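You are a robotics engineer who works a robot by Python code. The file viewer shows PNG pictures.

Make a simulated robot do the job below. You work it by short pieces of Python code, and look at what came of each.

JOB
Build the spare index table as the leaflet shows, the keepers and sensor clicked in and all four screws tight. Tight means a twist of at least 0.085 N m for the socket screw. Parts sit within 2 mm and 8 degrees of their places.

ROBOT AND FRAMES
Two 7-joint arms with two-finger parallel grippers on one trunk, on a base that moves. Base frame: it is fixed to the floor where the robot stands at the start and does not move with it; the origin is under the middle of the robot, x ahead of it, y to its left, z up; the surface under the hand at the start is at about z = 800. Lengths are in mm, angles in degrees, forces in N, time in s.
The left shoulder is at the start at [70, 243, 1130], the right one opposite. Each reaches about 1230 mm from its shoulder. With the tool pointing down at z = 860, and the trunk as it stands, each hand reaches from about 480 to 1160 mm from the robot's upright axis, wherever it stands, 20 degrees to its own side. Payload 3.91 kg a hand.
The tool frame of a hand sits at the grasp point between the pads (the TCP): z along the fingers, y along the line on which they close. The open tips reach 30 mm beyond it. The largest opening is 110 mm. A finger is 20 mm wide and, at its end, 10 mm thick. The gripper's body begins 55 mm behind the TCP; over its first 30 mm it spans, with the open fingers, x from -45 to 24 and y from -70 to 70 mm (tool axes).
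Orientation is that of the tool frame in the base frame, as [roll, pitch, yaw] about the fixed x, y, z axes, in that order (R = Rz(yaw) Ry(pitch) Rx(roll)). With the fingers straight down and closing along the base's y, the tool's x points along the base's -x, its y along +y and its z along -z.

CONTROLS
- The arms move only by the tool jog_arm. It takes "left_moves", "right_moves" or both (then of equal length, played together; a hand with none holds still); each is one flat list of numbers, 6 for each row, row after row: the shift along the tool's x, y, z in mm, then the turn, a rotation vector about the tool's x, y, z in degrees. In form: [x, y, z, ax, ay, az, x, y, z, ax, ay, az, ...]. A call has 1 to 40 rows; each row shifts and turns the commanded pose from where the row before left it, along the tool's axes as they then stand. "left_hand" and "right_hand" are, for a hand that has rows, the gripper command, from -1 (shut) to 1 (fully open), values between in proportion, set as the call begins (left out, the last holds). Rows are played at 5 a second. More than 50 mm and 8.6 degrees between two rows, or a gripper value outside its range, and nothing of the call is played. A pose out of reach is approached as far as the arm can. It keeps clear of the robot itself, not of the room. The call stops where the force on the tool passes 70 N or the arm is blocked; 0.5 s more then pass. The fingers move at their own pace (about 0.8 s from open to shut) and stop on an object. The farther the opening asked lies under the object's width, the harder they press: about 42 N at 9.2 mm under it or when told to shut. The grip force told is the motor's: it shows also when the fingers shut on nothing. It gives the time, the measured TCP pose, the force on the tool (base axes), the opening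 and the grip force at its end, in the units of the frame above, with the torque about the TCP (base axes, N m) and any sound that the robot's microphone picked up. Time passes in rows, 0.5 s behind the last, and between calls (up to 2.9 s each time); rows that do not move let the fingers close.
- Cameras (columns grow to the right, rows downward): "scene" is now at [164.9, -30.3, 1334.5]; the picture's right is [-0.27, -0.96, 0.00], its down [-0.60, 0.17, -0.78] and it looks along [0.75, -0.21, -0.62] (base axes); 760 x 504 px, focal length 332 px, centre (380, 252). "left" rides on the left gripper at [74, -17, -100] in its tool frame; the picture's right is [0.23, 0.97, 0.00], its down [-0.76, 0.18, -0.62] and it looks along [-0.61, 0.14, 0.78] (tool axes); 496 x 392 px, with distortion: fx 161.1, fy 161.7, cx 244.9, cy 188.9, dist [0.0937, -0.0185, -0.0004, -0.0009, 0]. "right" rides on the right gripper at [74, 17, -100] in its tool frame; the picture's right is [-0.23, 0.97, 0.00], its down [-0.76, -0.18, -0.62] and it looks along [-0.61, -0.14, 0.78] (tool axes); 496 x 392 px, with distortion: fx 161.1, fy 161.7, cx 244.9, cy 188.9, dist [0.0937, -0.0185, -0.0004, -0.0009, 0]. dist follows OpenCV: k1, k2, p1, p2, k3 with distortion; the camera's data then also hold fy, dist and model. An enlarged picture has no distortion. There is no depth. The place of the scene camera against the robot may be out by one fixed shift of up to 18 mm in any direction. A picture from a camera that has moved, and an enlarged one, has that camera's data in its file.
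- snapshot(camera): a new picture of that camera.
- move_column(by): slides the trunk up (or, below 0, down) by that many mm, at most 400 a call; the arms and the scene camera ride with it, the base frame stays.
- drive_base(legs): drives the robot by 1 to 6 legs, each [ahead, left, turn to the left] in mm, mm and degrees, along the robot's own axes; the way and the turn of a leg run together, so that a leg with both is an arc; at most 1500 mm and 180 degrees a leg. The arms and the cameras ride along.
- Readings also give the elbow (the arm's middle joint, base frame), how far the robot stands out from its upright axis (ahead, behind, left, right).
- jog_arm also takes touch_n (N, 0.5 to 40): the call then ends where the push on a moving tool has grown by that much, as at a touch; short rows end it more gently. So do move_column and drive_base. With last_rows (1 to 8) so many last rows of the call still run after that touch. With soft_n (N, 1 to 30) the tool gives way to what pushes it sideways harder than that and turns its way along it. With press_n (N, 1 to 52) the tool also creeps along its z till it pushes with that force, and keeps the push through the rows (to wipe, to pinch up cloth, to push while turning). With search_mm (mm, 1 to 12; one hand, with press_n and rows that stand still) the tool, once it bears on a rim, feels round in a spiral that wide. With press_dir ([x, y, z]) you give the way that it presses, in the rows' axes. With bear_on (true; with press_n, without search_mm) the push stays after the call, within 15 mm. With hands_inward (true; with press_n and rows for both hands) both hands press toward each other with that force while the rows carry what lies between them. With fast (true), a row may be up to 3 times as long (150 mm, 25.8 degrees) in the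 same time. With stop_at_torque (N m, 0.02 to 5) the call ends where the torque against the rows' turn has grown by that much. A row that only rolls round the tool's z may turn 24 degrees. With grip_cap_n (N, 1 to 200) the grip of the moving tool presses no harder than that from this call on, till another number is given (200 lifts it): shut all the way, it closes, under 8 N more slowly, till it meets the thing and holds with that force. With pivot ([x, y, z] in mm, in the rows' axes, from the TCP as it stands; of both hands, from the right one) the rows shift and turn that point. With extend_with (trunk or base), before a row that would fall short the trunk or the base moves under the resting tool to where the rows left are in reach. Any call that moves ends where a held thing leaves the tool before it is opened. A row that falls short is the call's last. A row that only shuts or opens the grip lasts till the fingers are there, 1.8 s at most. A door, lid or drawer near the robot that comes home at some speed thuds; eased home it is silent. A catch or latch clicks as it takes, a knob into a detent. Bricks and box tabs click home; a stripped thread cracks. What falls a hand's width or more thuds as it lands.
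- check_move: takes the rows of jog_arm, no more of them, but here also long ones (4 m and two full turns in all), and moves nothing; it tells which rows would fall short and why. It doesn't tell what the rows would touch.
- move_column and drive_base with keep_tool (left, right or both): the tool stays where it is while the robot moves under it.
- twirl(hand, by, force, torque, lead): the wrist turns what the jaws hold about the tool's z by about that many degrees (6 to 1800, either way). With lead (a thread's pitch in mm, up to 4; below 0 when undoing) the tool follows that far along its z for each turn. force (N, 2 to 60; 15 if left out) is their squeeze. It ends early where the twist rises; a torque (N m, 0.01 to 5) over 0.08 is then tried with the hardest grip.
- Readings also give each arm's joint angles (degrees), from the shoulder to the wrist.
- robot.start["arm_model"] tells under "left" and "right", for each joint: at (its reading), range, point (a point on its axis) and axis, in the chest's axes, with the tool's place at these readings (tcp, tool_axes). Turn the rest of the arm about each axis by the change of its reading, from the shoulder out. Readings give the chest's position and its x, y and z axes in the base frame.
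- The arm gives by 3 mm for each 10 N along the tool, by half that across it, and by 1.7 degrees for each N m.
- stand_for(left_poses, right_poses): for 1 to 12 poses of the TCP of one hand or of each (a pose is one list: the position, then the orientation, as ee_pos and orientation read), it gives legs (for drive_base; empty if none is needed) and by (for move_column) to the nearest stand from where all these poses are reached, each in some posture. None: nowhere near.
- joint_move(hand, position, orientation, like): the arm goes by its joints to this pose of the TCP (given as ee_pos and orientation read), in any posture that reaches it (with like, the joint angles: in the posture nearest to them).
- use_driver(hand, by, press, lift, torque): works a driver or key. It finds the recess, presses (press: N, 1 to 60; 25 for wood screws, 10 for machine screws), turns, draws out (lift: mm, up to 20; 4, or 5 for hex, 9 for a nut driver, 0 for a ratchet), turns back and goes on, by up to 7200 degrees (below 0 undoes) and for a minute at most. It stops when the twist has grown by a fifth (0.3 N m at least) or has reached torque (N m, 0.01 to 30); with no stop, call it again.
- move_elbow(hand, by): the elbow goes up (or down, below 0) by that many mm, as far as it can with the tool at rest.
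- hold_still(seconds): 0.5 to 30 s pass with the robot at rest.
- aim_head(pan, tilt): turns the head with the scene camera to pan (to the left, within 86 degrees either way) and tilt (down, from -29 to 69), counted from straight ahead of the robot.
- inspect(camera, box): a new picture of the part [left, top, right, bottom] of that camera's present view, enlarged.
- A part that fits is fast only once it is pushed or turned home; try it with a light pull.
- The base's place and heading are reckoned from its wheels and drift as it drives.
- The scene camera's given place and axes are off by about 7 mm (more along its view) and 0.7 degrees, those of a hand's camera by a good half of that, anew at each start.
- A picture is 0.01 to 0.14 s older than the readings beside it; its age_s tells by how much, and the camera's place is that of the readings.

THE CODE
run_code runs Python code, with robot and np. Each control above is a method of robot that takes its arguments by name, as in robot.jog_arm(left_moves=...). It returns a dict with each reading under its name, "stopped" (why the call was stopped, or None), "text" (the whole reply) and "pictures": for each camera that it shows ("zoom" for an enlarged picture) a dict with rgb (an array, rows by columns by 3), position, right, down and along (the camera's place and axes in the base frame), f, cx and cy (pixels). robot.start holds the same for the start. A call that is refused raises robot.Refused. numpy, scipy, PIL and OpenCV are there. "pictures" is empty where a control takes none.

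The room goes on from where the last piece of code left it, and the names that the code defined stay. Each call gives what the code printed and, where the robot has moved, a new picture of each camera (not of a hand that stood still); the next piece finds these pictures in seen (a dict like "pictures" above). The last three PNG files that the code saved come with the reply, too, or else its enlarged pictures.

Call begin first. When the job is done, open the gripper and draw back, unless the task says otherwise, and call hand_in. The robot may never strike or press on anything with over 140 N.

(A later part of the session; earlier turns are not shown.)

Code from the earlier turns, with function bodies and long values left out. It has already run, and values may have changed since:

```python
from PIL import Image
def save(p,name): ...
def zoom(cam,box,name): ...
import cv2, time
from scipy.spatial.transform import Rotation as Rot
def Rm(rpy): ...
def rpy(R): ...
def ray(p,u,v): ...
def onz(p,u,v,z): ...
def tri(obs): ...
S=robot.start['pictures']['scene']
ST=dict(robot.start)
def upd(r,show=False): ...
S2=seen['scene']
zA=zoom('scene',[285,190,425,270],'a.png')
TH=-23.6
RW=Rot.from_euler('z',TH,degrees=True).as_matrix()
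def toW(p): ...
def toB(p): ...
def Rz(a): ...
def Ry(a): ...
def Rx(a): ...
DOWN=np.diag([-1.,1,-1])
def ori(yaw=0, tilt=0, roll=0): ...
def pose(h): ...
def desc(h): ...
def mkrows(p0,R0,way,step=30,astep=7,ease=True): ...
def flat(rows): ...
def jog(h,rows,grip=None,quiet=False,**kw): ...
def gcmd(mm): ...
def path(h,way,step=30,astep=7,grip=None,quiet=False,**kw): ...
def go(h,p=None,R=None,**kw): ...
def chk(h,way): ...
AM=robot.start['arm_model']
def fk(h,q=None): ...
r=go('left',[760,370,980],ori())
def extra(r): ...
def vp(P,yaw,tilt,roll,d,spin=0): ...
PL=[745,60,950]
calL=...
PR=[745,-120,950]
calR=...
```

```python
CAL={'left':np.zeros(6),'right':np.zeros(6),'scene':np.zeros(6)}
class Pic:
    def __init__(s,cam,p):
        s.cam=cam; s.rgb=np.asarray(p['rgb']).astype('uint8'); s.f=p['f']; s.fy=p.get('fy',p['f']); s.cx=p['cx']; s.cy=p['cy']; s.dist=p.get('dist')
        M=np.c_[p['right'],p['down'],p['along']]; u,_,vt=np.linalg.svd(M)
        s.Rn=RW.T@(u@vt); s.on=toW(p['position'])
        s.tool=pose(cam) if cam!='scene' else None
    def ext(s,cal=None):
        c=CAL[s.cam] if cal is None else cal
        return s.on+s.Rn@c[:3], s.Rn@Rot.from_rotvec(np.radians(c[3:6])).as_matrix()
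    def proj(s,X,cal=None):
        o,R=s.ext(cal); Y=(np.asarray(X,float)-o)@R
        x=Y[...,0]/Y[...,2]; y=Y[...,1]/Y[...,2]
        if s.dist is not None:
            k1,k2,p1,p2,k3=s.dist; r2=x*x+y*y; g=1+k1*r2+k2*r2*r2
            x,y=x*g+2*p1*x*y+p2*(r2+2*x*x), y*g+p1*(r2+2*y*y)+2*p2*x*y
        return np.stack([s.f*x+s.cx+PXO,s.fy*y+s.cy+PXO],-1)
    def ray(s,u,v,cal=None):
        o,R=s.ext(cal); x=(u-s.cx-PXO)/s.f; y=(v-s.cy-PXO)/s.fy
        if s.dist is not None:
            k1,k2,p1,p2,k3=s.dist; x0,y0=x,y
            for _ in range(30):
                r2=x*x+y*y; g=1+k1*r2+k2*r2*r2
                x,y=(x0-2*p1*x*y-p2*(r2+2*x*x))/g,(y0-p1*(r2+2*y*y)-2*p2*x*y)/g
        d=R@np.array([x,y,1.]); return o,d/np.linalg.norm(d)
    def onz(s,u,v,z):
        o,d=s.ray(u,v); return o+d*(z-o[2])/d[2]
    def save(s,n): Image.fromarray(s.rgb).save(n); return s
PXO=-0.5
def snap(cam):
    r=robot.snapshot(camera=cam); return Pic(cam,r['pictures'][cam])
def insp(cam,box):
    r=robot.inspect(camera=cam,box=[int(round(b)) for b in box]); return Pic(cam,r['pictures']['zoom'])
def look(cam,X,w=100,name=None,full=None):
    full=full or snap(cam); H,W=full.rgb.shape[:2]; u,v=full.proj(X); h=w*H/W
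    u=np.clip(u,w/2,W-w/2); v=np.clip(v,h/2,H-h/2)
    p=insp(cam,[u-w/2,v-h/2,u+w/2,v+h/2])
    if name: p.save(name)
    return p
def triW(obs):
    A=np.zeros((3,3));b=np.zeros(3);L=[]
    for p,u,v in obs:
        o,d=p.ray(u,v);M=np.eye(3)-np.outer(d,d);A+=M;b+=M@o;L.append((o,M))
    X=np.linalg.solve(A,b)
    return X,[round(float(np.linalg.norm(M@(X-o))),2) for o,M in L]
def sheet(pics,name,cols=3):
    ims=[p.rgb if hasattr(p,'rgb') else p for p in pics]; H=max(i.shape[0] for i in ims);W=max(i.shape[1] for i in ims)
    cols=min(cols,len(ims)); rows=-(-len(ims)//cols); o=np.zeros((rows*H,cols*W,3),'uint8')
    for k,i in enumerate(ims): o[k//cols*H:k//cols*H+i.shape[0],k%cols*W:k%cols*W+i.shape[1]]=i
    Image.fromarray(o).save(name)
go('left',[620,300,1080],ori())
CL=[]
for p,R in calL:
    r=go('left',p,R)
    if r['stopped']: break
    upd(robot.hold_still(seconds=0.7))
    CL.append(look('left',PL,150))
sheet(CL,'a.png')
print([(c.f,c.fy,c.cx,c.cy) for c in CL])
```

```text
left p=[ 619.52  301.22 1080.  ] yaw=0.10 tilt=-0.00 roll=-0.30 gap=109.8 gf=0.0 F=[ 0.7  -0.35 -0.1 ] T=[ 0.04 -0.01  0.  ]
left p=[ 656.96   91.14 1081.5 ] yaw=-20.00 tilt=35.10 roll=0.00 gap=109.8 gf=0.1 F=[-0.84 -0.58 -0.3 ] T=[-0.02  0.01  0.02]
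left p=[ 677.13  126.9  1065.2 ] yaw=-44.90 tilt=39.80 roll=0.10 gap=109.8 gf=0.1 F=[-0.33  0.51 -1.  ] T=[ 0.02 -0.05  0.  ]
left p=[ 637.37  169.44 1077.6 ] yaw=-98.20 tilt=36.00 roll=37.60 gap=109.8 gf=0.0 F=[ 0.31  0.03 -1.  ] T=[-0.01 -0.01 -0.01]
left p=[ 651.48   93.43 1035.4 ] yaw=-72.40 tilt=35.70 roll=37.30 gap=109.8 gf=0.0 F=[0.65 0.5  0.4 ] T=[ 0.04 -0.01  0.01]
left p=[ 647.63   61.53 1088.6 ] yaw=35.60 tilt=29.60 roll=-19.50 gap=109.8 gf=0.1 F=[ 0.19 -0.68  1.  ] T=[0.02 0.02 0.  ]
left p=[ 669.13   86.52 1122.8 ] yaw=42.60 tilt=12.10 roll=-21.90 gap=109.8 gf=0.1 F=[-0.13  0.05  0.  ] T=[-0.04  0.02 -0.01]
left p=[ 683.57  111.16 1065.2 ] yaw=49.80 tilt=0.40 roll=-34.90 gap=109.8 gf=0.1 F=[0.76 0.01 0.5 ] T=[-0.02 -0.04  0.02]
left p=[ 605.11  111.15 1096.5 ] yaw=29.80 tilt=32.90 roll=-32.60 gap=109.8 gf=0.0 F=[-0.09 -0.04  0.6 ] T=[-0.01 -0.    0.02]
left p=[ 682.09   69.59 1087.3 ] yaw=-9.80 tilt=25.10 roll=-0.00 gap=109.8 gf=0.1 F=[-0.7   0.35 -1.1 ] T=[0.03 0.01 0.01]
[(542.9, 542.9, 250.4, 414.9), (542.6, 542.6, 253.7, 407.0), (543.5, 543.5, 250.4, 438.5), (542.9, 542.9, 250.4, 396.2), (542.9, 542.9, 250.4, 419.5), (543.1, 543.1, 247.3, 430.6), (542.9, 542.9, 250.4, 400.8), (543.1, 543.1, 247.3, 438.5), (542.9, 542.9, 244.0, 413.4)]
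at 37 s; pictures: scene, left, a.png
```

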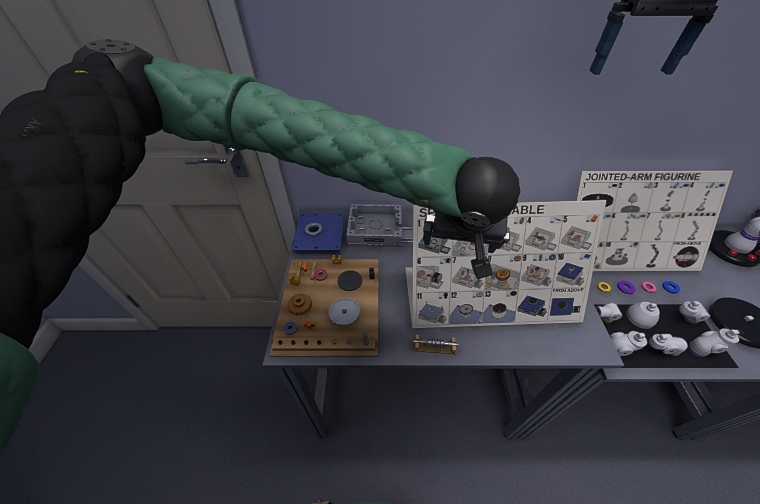

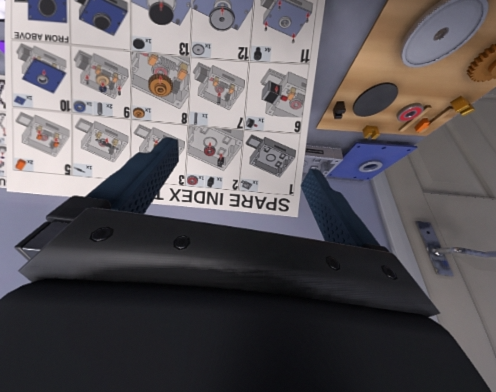

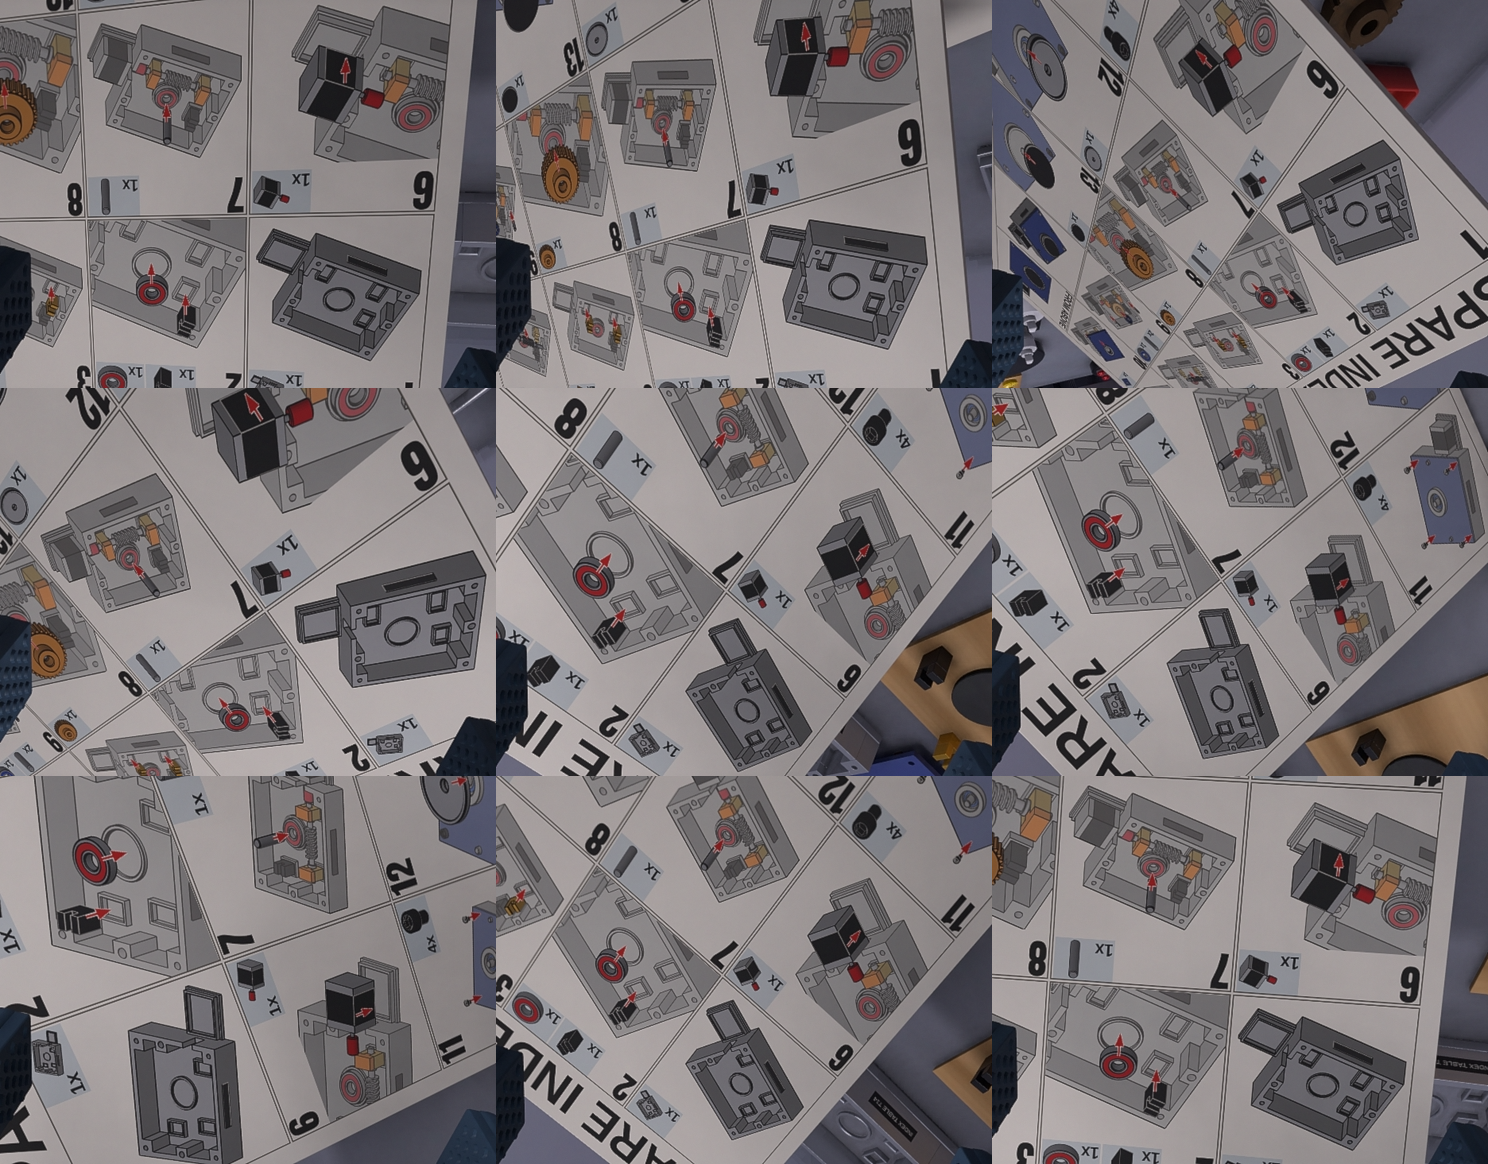

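```python
from scipy.optimize import least_squares
def rectify(pic,O,ex,ey,size,res,cal=None):
    n=int(size[0]/res);m=int(size[1]/res)
    a=(np.arange(n)-n/2+.5)*res;b=(np.arange(m)-m/2+.5)*res
    X=np.array(O,float)+a[None,:,None]*np.array(ex,float)+b[:,None,None]*np.array(ey,float)
    uv=pic.proj(X,cal).astype('float32')
    return cv2.remap(pic.rgb,uv[...,0],uv[...,1],cv2.INTER_CUBIC),uv
def leafmatch(pics,P):
    ex=np.array([0,-1.,0]);ey=-np.array([0.503,0,0.864]);res=0.4
    rs=[rectify(p,P,ex,ey,(260,240),res) for p in pics]
    sift=cv2.SIFT_create(); G=[cv2.cvtColor(r[0],cv2.COLOR_RGB2GRAY) for r in rs]
    kd=[sift.detectAndCompute(g,None) for g in G]; M=[]
    for i in range(len(pics)):
      for j in range(i+1,len(pics)):
        mm=[a for a,b in cv2.BFMatcher().knnMatch(kd[i][1],kd[j][1],k=2) if a.distance<0.75*b.distance]
        if len(mm)<15: continue
        A=np.float32([kd[i][0][m.queryIdx].pt for m in mm]);B=np.float32([kd[j][0][m.trainIdx].pt for m in mm])
        ok=np.linalg.norm(A-B,axis=1)<60
        if ok.sum()<15: continue
        A,B=A[ok],B[ok]
        H,inl=cv2.findHomography(A,B,cv2.RANSAC,1.5)
        if H is None or inl.sum()<15: continue
        inl=inl[:,0]>0;A=A[inl];B=cv2.perspectiveTransform(A[None],H)[0]
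        s=np.random.permutation(len(A))[:25];A=A[s]-0.25;B=B[s]-0.25
        def back(k,Q):
            X=np.array(P,float)+((Q[:,0]-G[k].shape[1]/2+.5)*res)[:,None]*ex+((Q[:,1]-G[k].shape[0]/2+.5)*res)[:,None]*ey
            return pics[k].proj(X)
        M.append((i,j,back(i,A),back(j,B)))
    return M
def hitplane(pic,uv,n,d,cal):
    o,R=pic.ext(cal); D=np.c_[(uv[:,0]-pic.cx-PXO)/pic.f,(uv[:,1]-pic.cy-PXO)/pic.fy,np.ones(len(uv))]@R.T
    return o+D*((d-n@o)/(D@n))[:,None]
def fitcal(pics,M,P):
    def res(x,sp=False):
        n=Rz(x[6])@Ry(x[7])@np.array([-0.864,0,0.503]);d=n@np.array(P)+x[8]
        o=[hitplane(pics[i],a,n,d,x[:6])-hitplane(pics[j],b,n,d,x[:6]) for i,j,a,b in M]
        return o if sp else np.concatenate(o).ravel()
    s=least_squares(res,np.zeros(9),loss='soft_l1',f_scale=0.5)
    print('x',s.x,'rms0',np.std(res(np.r_[np.zeros(6),s.x[6:]])),'rms',np.std(s.fun))
    J=s.jac;print('sd',np.sqrt(np.diag(np.linalg.inv(J.T@J)))*np.std(s.fun)*np.sqrt(25*4))
    o=res(s.x,True)
    for k in range(len(pics)):
        e=[(oo.mean(0) if m[0]==k else -oo.mean(0)) for oo,m in zip(o,M) if k in m[:2]]
        print(k,len(e),np.mean(e,0) if e else None)
    return s.x
ML=leafmatch(CL,PL); xL=fitcal(CL,ML,PL)
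for c in CL:
    p,R=c.tool; print(R.T@(c.on-p), np.degrees(Rot.from_matrix(R.T@c.Rn).as_rotvec()))
```

```text
x [-3.99 -4.93 12.19 -0.35  0.4   0.42  2.11 -0.11  2.17] rms0 1.8419485532035882 rms 0.878132636851792
sd [ 4.53  3.15 10.89  0.83  1.91  2.28  1.62  1.49  1.52]
0 8 [-0.19  1.91 -0.2 ]
1 8 [-0.8   0.82 -1.32]
2 8 [ 0.04 -0.34  0.04]
3 8 [ 0.13 -0.72  0.19]
4 8 [-0.02 -0.33 -0.06]
5 8 [-0.18 -0.   -0.31]
6 8 [ 0.08 -0.1   0.14]
7 8 [ 0.45 -0.99  0.71]
8 8 [ 0.48 -0.23  0.81]
[  71.61  -16.99 -100.53] [-32.67 -25.55  73.77]
[  74.29  -14.98 -100.19] [-32.44 -25.89  73.63]
[  72.29  -16.68 -101.2 ] [-32.43 -25.8   73.77]
[ 73.33 -15.98 -99.93] [-32.49 -25.98  73.83]
[ 74.21 -18.3  -99.85] [-32.66 -25.93  73.69]
[  73.52  -16.42 -100.47] [-32.36 -25.84  73.79]
[  72.28  -16.98 -100.39] [-32.5  -25.86  73.76]
[  73.08  -19.28 -102.6 ] [-32.4  -25.87  73.68]
[ 71.54 -16.9  -99.99] [-32.61 -25.92  73.67]
at 37 s; pictures: none, as the robot has not moved
```

```python
import copy
MT={'left':np.array([73.3,-17,-100.3])}
MR={'left':Rot.from_matrix([c.tool[1].T@c.Rn for c in CL]).mean().as_matrix()}
CL2=[]
for c in CL:
    d=copy.copy(c);p,R=c.tool;d.on=p+R@MT['left'];d.Rn=R@MR['left'];CL2.append(d)
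x2=fitcal(CL2,ML,PL)
for i in range(4):
    r=upd(robot.hold_still(seconds=0.5));s=robot.snapshot(camera='left')
    print(r['left_ee_pos'],r['left_orientation'],r['left_joint angles'],r['chest position'],r['robot x, y, heading'],s['pictures']['left']['position'],s['pictures']['left']['along']*100)
print(s.keys())
```

```text
x [ 3.62 -4.05 13.84 -0.27 -1.28  0.47  1.23 -0.81  4.33] rms0 2.1217272314763593 rms 0.6887825992889135
sd [3.46 2.36 7.78 0.56 1.32 1.5  1.19 1.11 1.04]
0 8 [-0.36  0.54 -0.63]
1 8 [-0.01 -0.51 -0.04]
2 8 [-0.16  0.38 -0.28]
3 8 [ 0.25 -0.44  0.42]
4 8 [0.05 0.17 0.1 ]
5 8 [ 0.89 -0.08  1.58]
6 8 [-0.4  -0.54 -0.72]
7 8 [-0.17  0.69 -0.27]
8 8 [-0.09 -0.2  -0.16]
[652.9, -209.3, 1087.2] [180.0, 25.1, 146.6] [90.7, 14.1, -100.4, 121.8, -120.5, 85.2, -78.7] [195.8, 158.9, 1346.0] [183.0, 169.5, -23.9] [ 554.1 -164.4 1147.4] [ 81.5  -36.72 -44.83]
[652.9, -209.3, 1087.2] [180.0, 25.1, 146.6] [90.7, 14.1, -100.4, 121.8, -120.5, 85.2, -78.7] [195.8, 159.0, 1346.0] [183.0, 169.5, -23.9] [ 554.  -164.4 1147.4] [ 81.49 -36.73 -44.83]
[652.9, -209.3, 1087.2] [180.0, 25.1, 146.6] [90.7, 14.1, -100.4, 121.8, -120.5, 85.2, -78.7] [195.8, 159.0, 1346.0] [183.0, 169.5, -23.9] [ 554.  -164.4 1147.4] [ 81.5  -36.73 -44.83]
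[652.9, -209.3, 1087.2] [180.0, 25.1, 146.6] [90.7, 14.1, -100.4, 121.8, -120.5, 85.2, -78.7] [195.8, 159.0, 1346.0] [183.0, 169.5, -23.9] [ 554.1 -164.4 1147.4] [ 81.5  -36.73 -44.83]
dict_keys(['stopped', 'text', 'taken', 'pictures'])
at 39 s; pictures: scene
```

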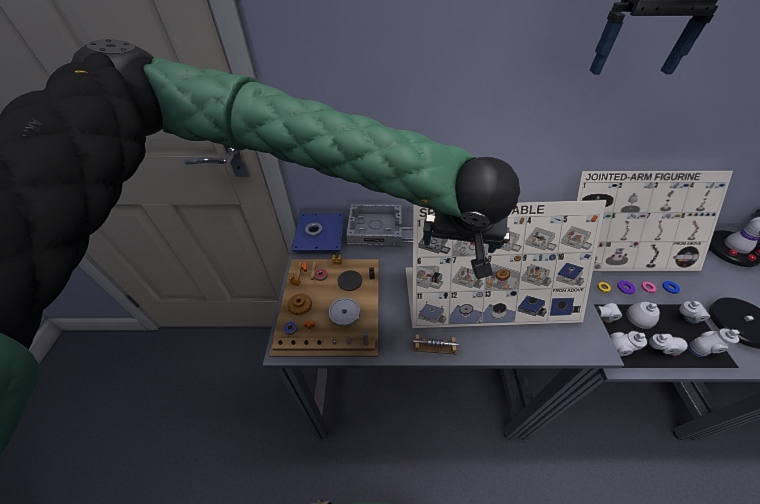

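```python
def reg(a,b):
    A=cv2.cvtColor(a.rgb,cv2.COLOR_RGB2GRAY).astype('float32');B=cv2.cvtColor(b.rgb,cv2.COLOR_RGB2GRAY).astype('float32')
    s,_=cv2.phaseCorrelate(A[100:300,130:370],B[100:300,130:370]); return np.array(s)
box=[200,60,300,139]
a0=insp('left',box);p0,R0=pose('left')
print('mm per px',260/a0.f)
def t(rows_list):
    for rows in rows_list: jog('left',rows,quiet=True)
    a=insp('left',box);p,R=pose('left');print('img shift mm',reg(a0,a)*260/a0.f,'read',R0.T@(p-p0),'cam',R0.T@(a.on-a0.on))
for ax in (1,0,2):
  for s in (20,-20):
    e=np.zeros(6);e[ax]=s
    t([[e],[-e]])
e=np.zeros(6);e[1]=0.5
for i in range(4): t([[e]])
for i in range(4): t([[-e]])
e=np.zeros(6);e[0]=0.5
for i in range(3): t([[e]])
for i in range(3): t([[-e]])
```

```text
mm per px 0.31988188976377957
img shift mm [-0.14 -0.36] read [ 0.12  1.2  -1.05] cam [ 0.89 -0.71 -1.52]
img shift mm [-0.95  0.16] read [-0.61  0.17 -0.71] cam [ 1.56  0.4  -0.4 ]
img shift mm [-1.27  0.1 ] read [ 0.66  1.61 -0.53] cam [ 1.33  1.62 -2.5 ]
img shift mm [-0.33 -1.26] read [1.06 0.53 1.16] cam [ 0.83  1.84 -1.93]
img shift mm [-0.95 -0.03] read [ 0.47  0.2  -0.44] cam [ 2.82  1.49 -1.1 ]
img shift mm [-0.03 -0.74] read [-1.18  1.16  0.77] cam [0.62 1.11 0.15]
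img shift mm [-1.01 -0.69] read [ 0.22  0.58 -0.44] cam [-0.17  1.89 -0.47]
img shift mm [-1.25 -0.66] read [ 0.19  0.64 -0.31] cam [-0.25  1.86 -0.32]
img shift mm [-2.38 -0.47] read [-0.04  2.99  0.35] cam [ 1.89  2.7  -0.44]
img shift mm [-2.18 -0.41] read [-0.01  2.86  0.34] cam [ 1.87  2.56 -0.55]
img shift mm [-2.24 -0.39] read [-0.09  2.91  0.37] cam [ 1.77  2.75 -0.5 ]
img shift mm [-2.23 -0.4 ] read [-0.09  2.91  0.37] cam [ 1.8   2.62 -0.51]
img shift mm [-1.23 -0.43] read [-1.58  1.6   0.63] cam [1.42 1.7  0.11]
img shift mm [-1.03 -0.09] read [-0.44  1.58 -0.01] cam [ 1.33  1.12 -1.73]
img shift mm [-0.92 -0.07] read [-0.49  1.58 -0.1 ] cam [ 1.28  1.04 -1.7 ]
img shift mm [-0.93  0.79] read [2.03 1.17 0.82] cam [ 1.2   0.23 -0.89]
img shift mm [-0.94  1.86] read [ 1.63  0.26 -0.32] cam [ 2.    1.06 -0.49]
img shift mm [-0.87  1.6 ] read [1.5  1.25 0.4 ] cam [ 3.76  1.02 -0.33]
img shift mm [-0.74 -0.29] read [-0.5   1.74  0.46] cam [ 1.46  1.06 -0.79]
img shift mm [-0.71  0.56] read [-0.06  1.61  0.47] cam [ 1.65  0.95 -0.77]
at 55 s; pictures: scene, 119_zoom.png, 121_zoom.png, 123_zoom.png
```

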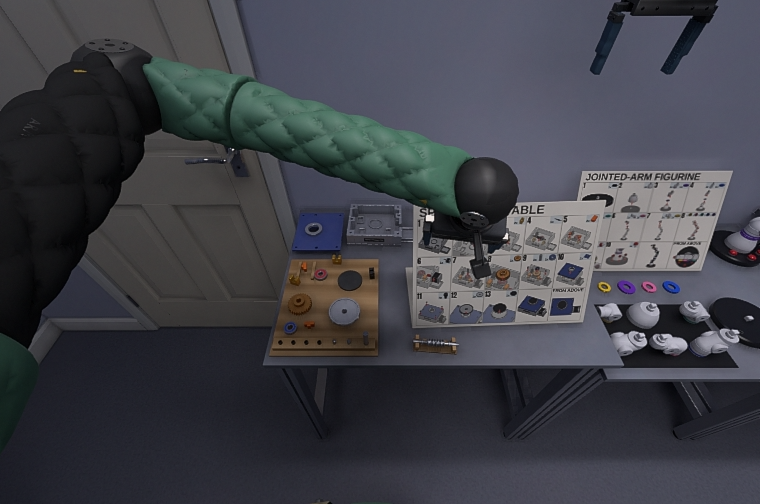

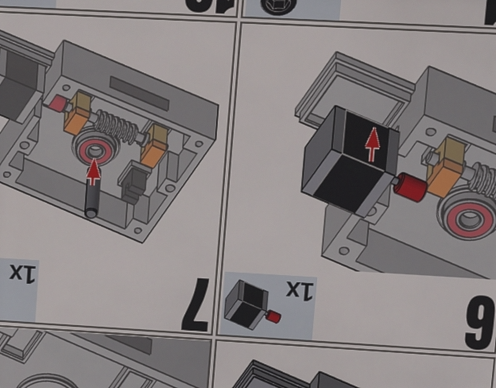

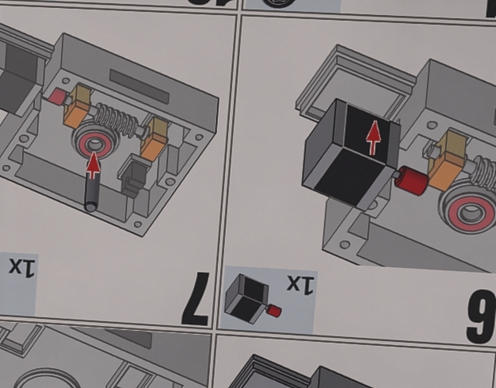

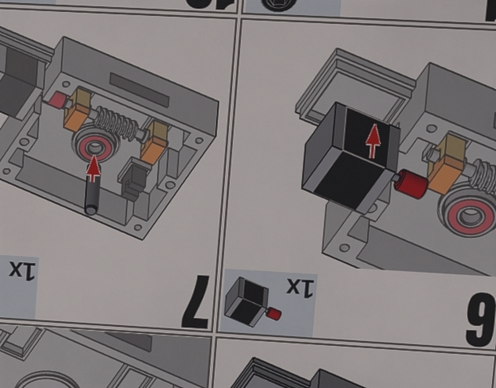

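```python
Z6=np.zeros(6)
def grip(h,mm,n=5,**kw):
    return jog(h,[Z6]*n,grip=gcmd(mm),**kw)
FG=[]
for g in (110,80,50,25,0):
    grip('left',g,quiet=True); gap=ST['left_finger_gap']; full=snap('left'); p,R=pose('left')
    two=[]
    for s in (-1,1):
        two.append(look('left',p+R@np.array([0,s*(gap/2+3),15]),80,full=full))
    FG.append((gap,two)); print(gap)
sheet([FG[0][1][0],FG[0][1][1],FG[1][1][0],FG[1][1][1]],'a.png',2)
sheet([FG[2][1][0],FG[2][1][1],FG[3][1][0],FG[4][1][0]],'b.png',2)
look('scene',p-80*R[:,2],130,'c.png')
```

```text
109.8
79.7
50.3
24.9
0.0
at 62 s; pictures: scene, left, a.png, b.png, c.png
```

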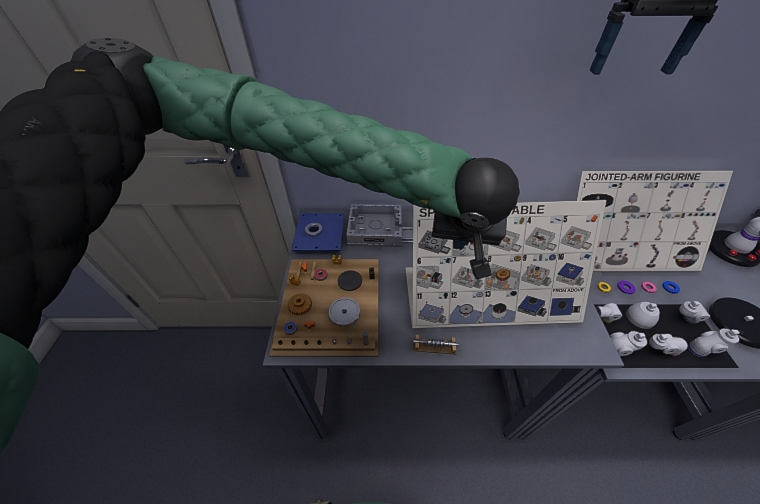

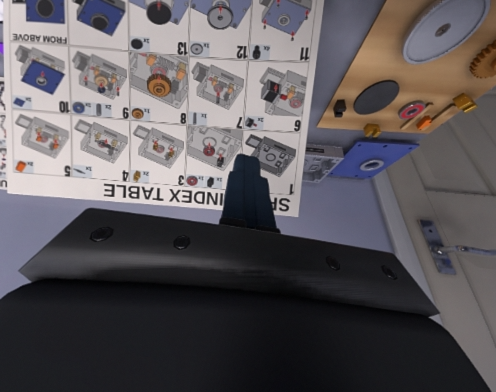

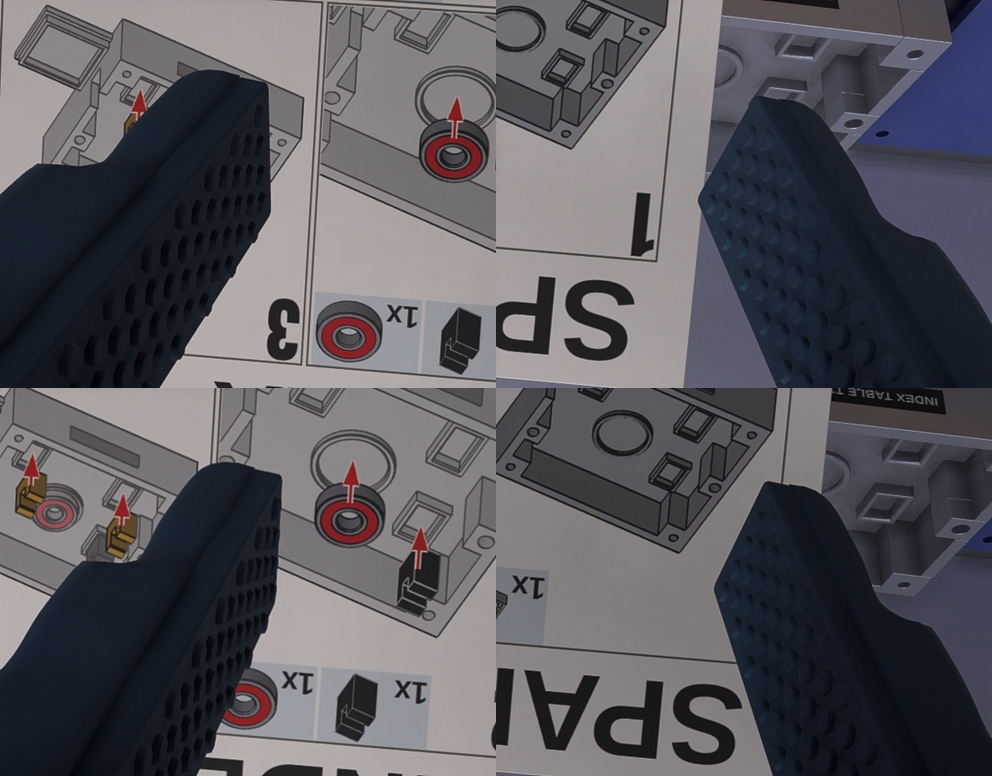

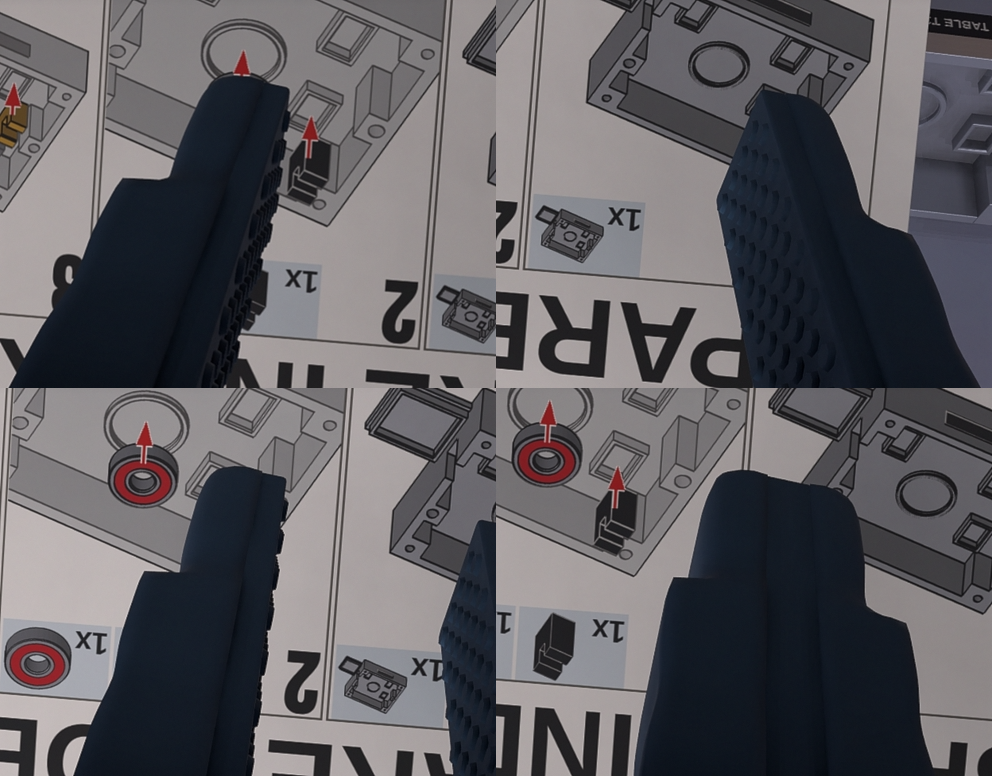

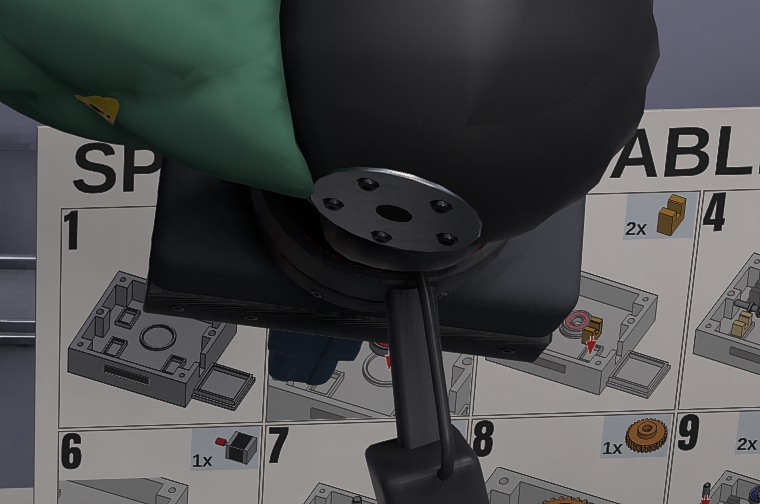

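```python
MT['left']=np.mean([c.tool[1].T@(c.on-c.tool[0]) for c in CL+[f[1][0] for f in FG[:1]]],0); print(MT)
MT['left']=np.array([73.5,-17,-100.3])
def intool(pic):
    d=copy.copy(pic); d.on=MT[pic.cam].copy(); d.Rn=MR[pic.cam]; return d
def fuse(pic):
    # average the TCP reading and the camera's own reading
    h=pic.cam;p,R=pic.tool
    R2=pic.Rn@MR[h].T; Rf=Rot.from_matrix([R,R2]).mean().as_matrix()
    pf=(p+pic.on-Rf@MT[h])/2
    d=copy.copy(pic);d.on=pf+Rf@MT[h];d.Rn=Rf@MR[h];d.tool=(pf,Rf);return d
FO=[(0,0,1,268,83),(0,0,-1,271,208),(0,1,1,259,98),(0,1,-1,202,201),(1,0,1,281,86),(1,0,-1,276,204),(1,1,1,268,94),(1,1,-1,218,198),(2,0,1,289,87),(2,1,1,268,86),(2,1,-1,221,202),(3,0,1,286,88)]
def fres(FG,FO,cal,dl,w,zt):
    o=[]
    for i,s,sx,u,v in FO:
        gap,two=FG[i];X=[sx*w,(2*s-1)*(gap/2+dl),zt]
        o.append(intool(two[s]).proj(X,cal)-[u,v])
    return np.array(o)
print(fres(FG,FO,np.zeros(6),0.5,10,30).T)
def bundle(pics,M,P,FG,FO):
    pics=[fuse(c) for c in pics];N=len(pics)
    def res(x):
        n=Rz(x[6])@Ry(x[7])@np.array([-0.864,0,0.503]);d=n@np.array(P)+x[8]
        e=x[12:].reshape(N,6);Q=[]
        for c,ee in zip(pics,e):
            q=copy.copy(c);p,R=c.tool;R=R@Rot.from_rotvec(np.radians(ee[3:])).as_matrix();q.on=p+ee[:3]+R@MT[c.cam];q.Rn=R@MR[c.cam];Q.append(q)
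        o=[(hitplane(Q[i],a,n,d,x[:6])-hitplane(Q[j],b,n,d,x[:6])).ravel()/0.6 for i,j,a,b in M]
        o+=[(e[:,:3]/0.5).ravel(),(e[:,3:]/0.08).ravel(),x[:3]/3,x[3:6]/0.35]
        if FO: o+=[fres(FG,FO,x[:6],*(x[9:12]+[0.5,10,30])).ravel()/1.5]
        o+=[x[9:12]/[0.5,0.3,0.3]]
        return np.concatenate(o)
    s=least_squares(res,np.zeros(12+6*N))
    sd=np.sqrt(np.diag(np.linalg.inv(s.jac.T@s.jac)))
    print('x',s.x[:12],'\nsd',sd[:12],'rms',np.std(s.fun));e=s.x[12:].reshape(N,6);print(e.std(0))
    if FO: print(fres(FG,FO,s.x[:6],*(s.x[9:12]+[0.5,10,30])).T)
    return s.x
xa=bundle(CL,ML,PL,FG,[])
xb=bundle(CL,ML,PL,FG,FO)
```

```text
{'left': array([  72.93,  -17.07, -100.64])}
[[ 21.6   19.32 -26.05 -24.81  16.02  12.48 -21.08 -20.51   7.2  -18.43 -14.38   3.02]
 [  3.84   6.28 -10.79 -10.38   3.11  10.15  -8.16  -5.87   0.98  -2.12  -8.78   1.1 ]]
x [-0.17 -0.36  5.33 -0.17 -0.18 -0.13  2.22 -0.25  3.47  0.   -0.   -0.  ] 
sd [0.53 0.92 1.54 0.07 0.14 0.14 0.14 0.11 0.77 0.5  0.3  0.3 ] rms 0.09446406038852442
[0.34 0.36 0.41 0.02 0.03 0.03]
x [-0.57 -1.7   7.75 -0.14  0.   -0.39  2.39 -0.1   2.72  0.46 -0.57 -0.11] 
sd [0.24 0.27 0.55 0.07 0.09 0.06 0.1  0.08 0.53 0.15 0.07 0.29] rms 0.16832211488985055
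[0.29 0.37 0.41 0.04 0.04 0.03]
[[ 0.53 -0.61  0.37 -0.66  1.66 -1.34  0.95 -0.53 -0.79 -0.94  1.32  0.2 ]
 [-2.29  0.28 -1.42 -2.79 -0.81  6.06 -0.38  0.3  -0.81  4.03 -4.06  1.05]]
at 62 s; pictures: none, as the robot has not moved
```

```python
CAL['left']=xb[:6].copy()
CMD={h:[*pose(h),1] for h in('left','right')}
def resetcmd(h): CMD[h]=[*pose(h),1]
def blend(h):
    p,R,n=CMD[h];pm,Rm_=pose(h);k=max(1/(n+1),0.15)
    if np.linalg.norm(pm-p)>4: print('  (cmd/meas differ',pm-p,')')
    CMD[h]=[p+k*(pm-p),R@Rot.from_rotvec(k*Rot.from_matrix(R.T@Rm_).as_rotvec()).as_matrix(),n+1]
def jog(h,rows,grip=None,quiet=False,**kw):
    a={h+'_moves':flat(rows)}
    if grip is not None: a[h+'_hand']=float(grip)
    r=upd(robot.jog_arm(**a,**kw)); e=extra(r)
    if r['stopped'] or any(k in kw for k in('press_n','soft_n','pivot')) or 'short' in e: resetcmd(h)
    else:
        p,R,n=CMD[h]
        for w in rows: p=p+R@w[:3]; R=R@Rot.from_rotvec(np.radians(w[3:])).as_matrix()
        CMD[h]=[p,R,n]
        if np.abs(np.array(rows)).max()>0.9 and np.linalg.norm(ST[h+'_contact_force'])<5: blend(h)
    if r['stopped'] or e: print('  >>',r['stopped'],'|',e)
    if not quiet: print(desc(h))
    return r
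def path(h,way,step=30,astep=7,grip=None,quiet=False,**kw):
    p0,R0=CMD[h][:2]
    rows=mkrows(p0,R0,way,step,astep); r=None
    while rows:
        r=jog(h,rows[:40],grip,quiet or len(rows)>40,**kw); rows=rows[40:]
        if r['stopped']: break
    return r
def go(h,p=None,R=None,**kw):
    p0,R0=CMD[h][:2]
    return path(h,[(p0 if p is None else p,R0 if R is None else R)],**kw)
def by(h,d,**kw): return go(h,CMD[h][0]+np.array(d,float),**kw)
def fuse3(pic):
    h=pic.cam
    if h not in MT: return pic
    p,R=pic.tool;R2=pic.Rn@MR[h].T;pc,Rc,n=CMD[h]
    Rf=Rot.from_matrix([R,R2]).mean().as_matrix()
    pf=(p+pic.on-Rf@MT[h])/2
    if n>=3 and np.linalg.norm(pc-pf)<2.2: pf=0.6*pf+0.4*pc
    pic.raw=(pic.on,pic.Rn,p,R);pic.on=pf+Rf@MT[h];pic.Rn=Rf@MR[h];pic.tool=(pf,Rf);return pic
def snap(cam):
    r=robot.snapshot(camera=cam); return fuse3(Pic(cam,r['pictures'][cam]))
def insp(cam,box):
    r=robot.inspect(camera=cam,box=[int(round(b)) for b in box]); return fuse3(Pic(cam,r['pictures']['zoom']))
def tiles(cam,X,w=90,nx=2,ny=2):
    # a sharp mosaic round the point X, as one pinhole picture
    full=snap(cam);H,W=full.rgb.shape[:2];u,v=full.proj(X);h=w*H/W
    u=np.clip(u,nx*w*.45+w*.05,W-nx*w*.45-w*.05);v=np.clip(v,ny*h*.45+h*.05,H-ny*h*.45-h*.05)
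    ps=[]
    for j in range(ny):
        for i in range(nx):
            uu=u+(i-(nx-1)/2)*w*.88;vv=v+(j-(ny-1)/2)*h*.84
            ps.append(insp(cam,[max(0,uu-w/2),max(0,vv-h/2),min(W,uu+w/2),min(H,vv+h/2)]))
    f=np.median([p.f for p in ps])
    x0=min(-p.cx/p.f for p in ps);x1=max((p.rgb.shape[1]-p.cx)/p.f for p in ps);y0=min(-p.cy/p.f for p in ps);y1=max((p.rgb.shape[0]-p.cy)/p.f for p in ps)
    Wn,Hn=int((x1-x0)*f),int((y1-y0)*f);cx,cy=-x0*f,-y0*f
    acc=np.zeros((Hn,Wn,3));ws=np.zeros((Hn,Wn,1))+1e-6
    for p in ps:
        k=f/p.f;A=np.array([[k,0,cx+PXO-k*(p.cx+PXO)],[0,k,cy+PXO-k*(p.cy+PXO)]])
        hh,ww=p.rgb.shape[:2];wt=np.outer(np.minimum(np.arange(hh),np.arange(hh)[::-1]).clip(0,25),np.minimum(np.arange(ww),np.arange(ww)[::-1]).clip(0,25)).astype('float32')
        wt=cv2.warpAffine(wt,A,(Wn,Hn))[...,None];acc+=cv2.warpAffine(p.rgb,A,(Wn,Hn),flags=cv2.INTER_CUBIC,borderMode=cv2.BORDER_REPLICATE)*wt;ws+=wt
    m=copy.copy(ps[0]);m.rgb=(acc/ws).clip(0,255).astype('uint8');m.f=m.fy=f;m.cx=cx;m.cy=cy;return m
def gam(im,g=0.7): return (255*(im/255.)**g).astype('uint8')
def ortho(pic,c,size,res=0.2,grid=10,g=0.75,marks=()):
    # seen from above: ahead (u) is up, left (v) is left
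    im,_=rectify(pic,c,[0,-1,0],[-1,0,0],size,res); im=np.ascontiguousarray(gam(im,g));H,W=im.shape[:2]
    px=lambda u,v:((c[1]-v)/res+W/2-.5,(c[0]-u)/res+H/2-.5)
    if grid:
        for v in np.arange(np.ceil((c[1]-size[0]/2)/grid)*grid,c[1]+size[0]/2,grid):
            x=int(round(px(0,v)[0]));cv2.line(im,(x,0),(x,8),(255,255,0),1);cv2.putText(im,'%d'%v,(x-12,20),0,0.35,(255,255,0),1)
            for u in np.arange(np.ceil((c[0]-size[1]/2)/grid)*grid,c[0]+size[1]/2,grid):
                y=int(round(px(u,0)[1]));cv2.circle(im,(x,y),1,(255,255,0),-1)
        for u in np.arange(np.ceil((c[0]-size[1]/2)/grid)*grid,c[0]+size[1]/2,grid):
            y=int(round(px(u,0)[1]));cv2.putText(im,'%d'%u,(2,y+4),0,0.35,(255,255,0),1)
    return im
def sv(im,n): Image.fromarray(im).save(n)
r=path('left',[([640,300,1090],ori()),([850,320,980],ori()),([990,250,930],ori())],grip=1)
H1=tiles('left',[1005,235,815],110,2,2); sv(gam(H1.rgb),'a.png')
print(H1.rgb.shape,fk('left')[0][[3,5]])
```

```text
left p=[988.5  250.71 928.  ] yaw=0.00 tilt=-0.30 roll=-0.30 gap=109.8 gf=0.1 F=[ 1.15  0.61 -0.7 ] T=[ 0.   -0.01  0.  ]
(705, 924, 3) [[ 684.92  636.96 1256.36]
 [ 981.2   254.95 1126.41]]
at 67 s; pictures: scene, left, a.png
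```

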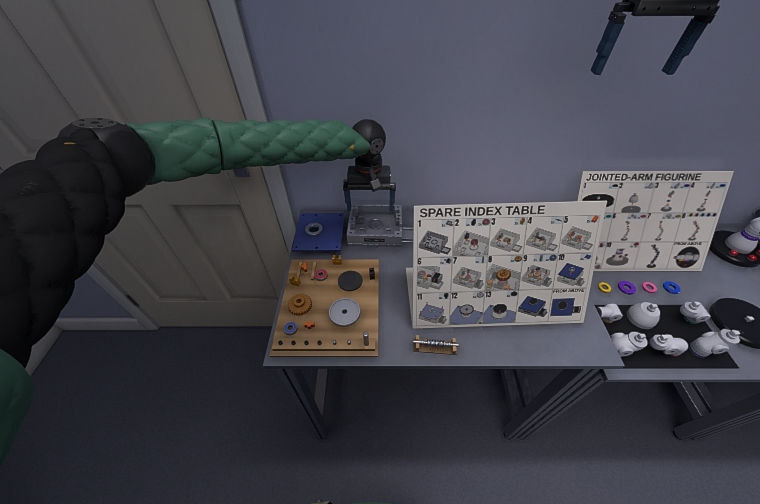

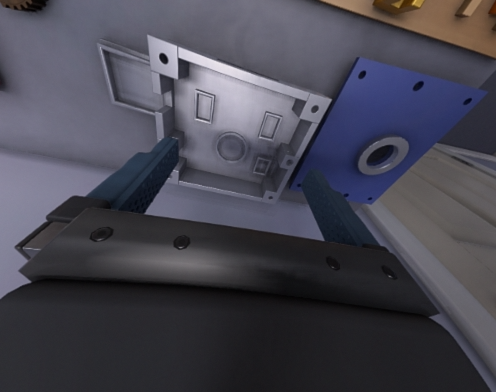

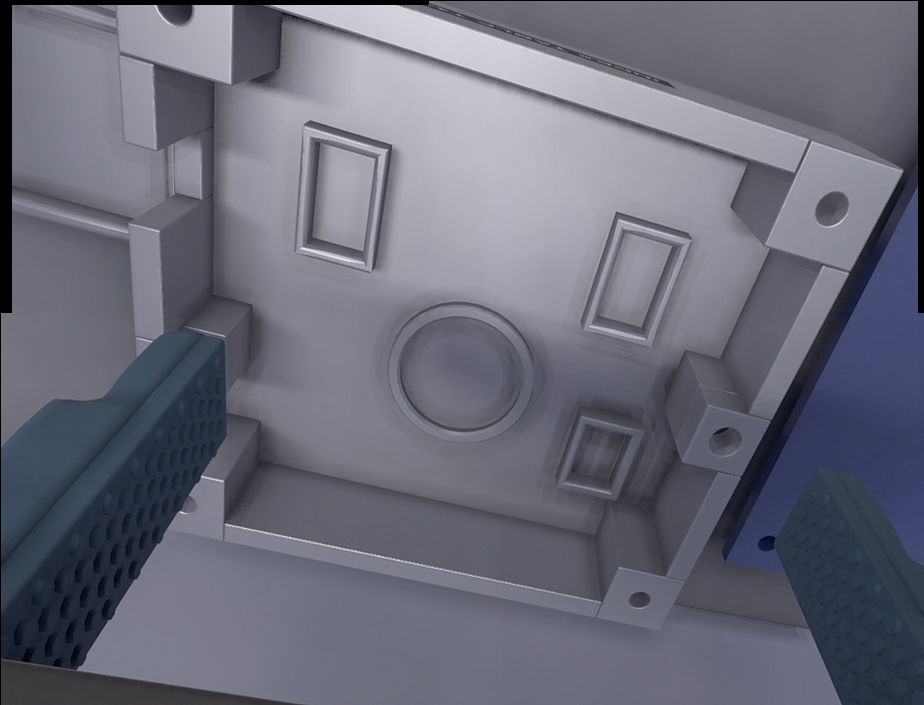

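```python
go('left',[1030,205,935]); H2=tiles('left',[1005,225,815],120,2,2); sv(gam(H2.rgb),'a.png')
go('left',[1030,310,935]); H3=tiles('left',[1005,240,815],120,2,2); sv(gam(H3.rgb),'b.png')
go('left',[950,250,915]); H4=tiles('left',[995,235,815],110,2,2); sv(gam(H4.rgb),'c.png')
```

```text
left p=[1031.23  205.87  934.1 ] yaw=0.00 tilt=-0.30 roll=-0.30 gap=109.8 gf=0.0 F=[-0.7   0.35 -0.7 ] T=[-0.01  0.02  0.02]
left p=[1028.83  309.04  935.4 ] yaw=0.00 tilt=-0.20 roll=-0.30 gap=109.8 gf=0.1 F=[ 0.07 -0.41 -1.1 ] T=[0.01 0.03 0.01]
left p=[948.12 252.72 913.3 ] yaw=0.10 tilt=0.10 roll=-0.30 gap=109.8 gf=0.0 F=[-0.19 -0.3  -0.7 ] T=[ 0.04 -0.06  0.  ]
at 71 s; pictures: scene, left, a.png, b.png, c.png
```

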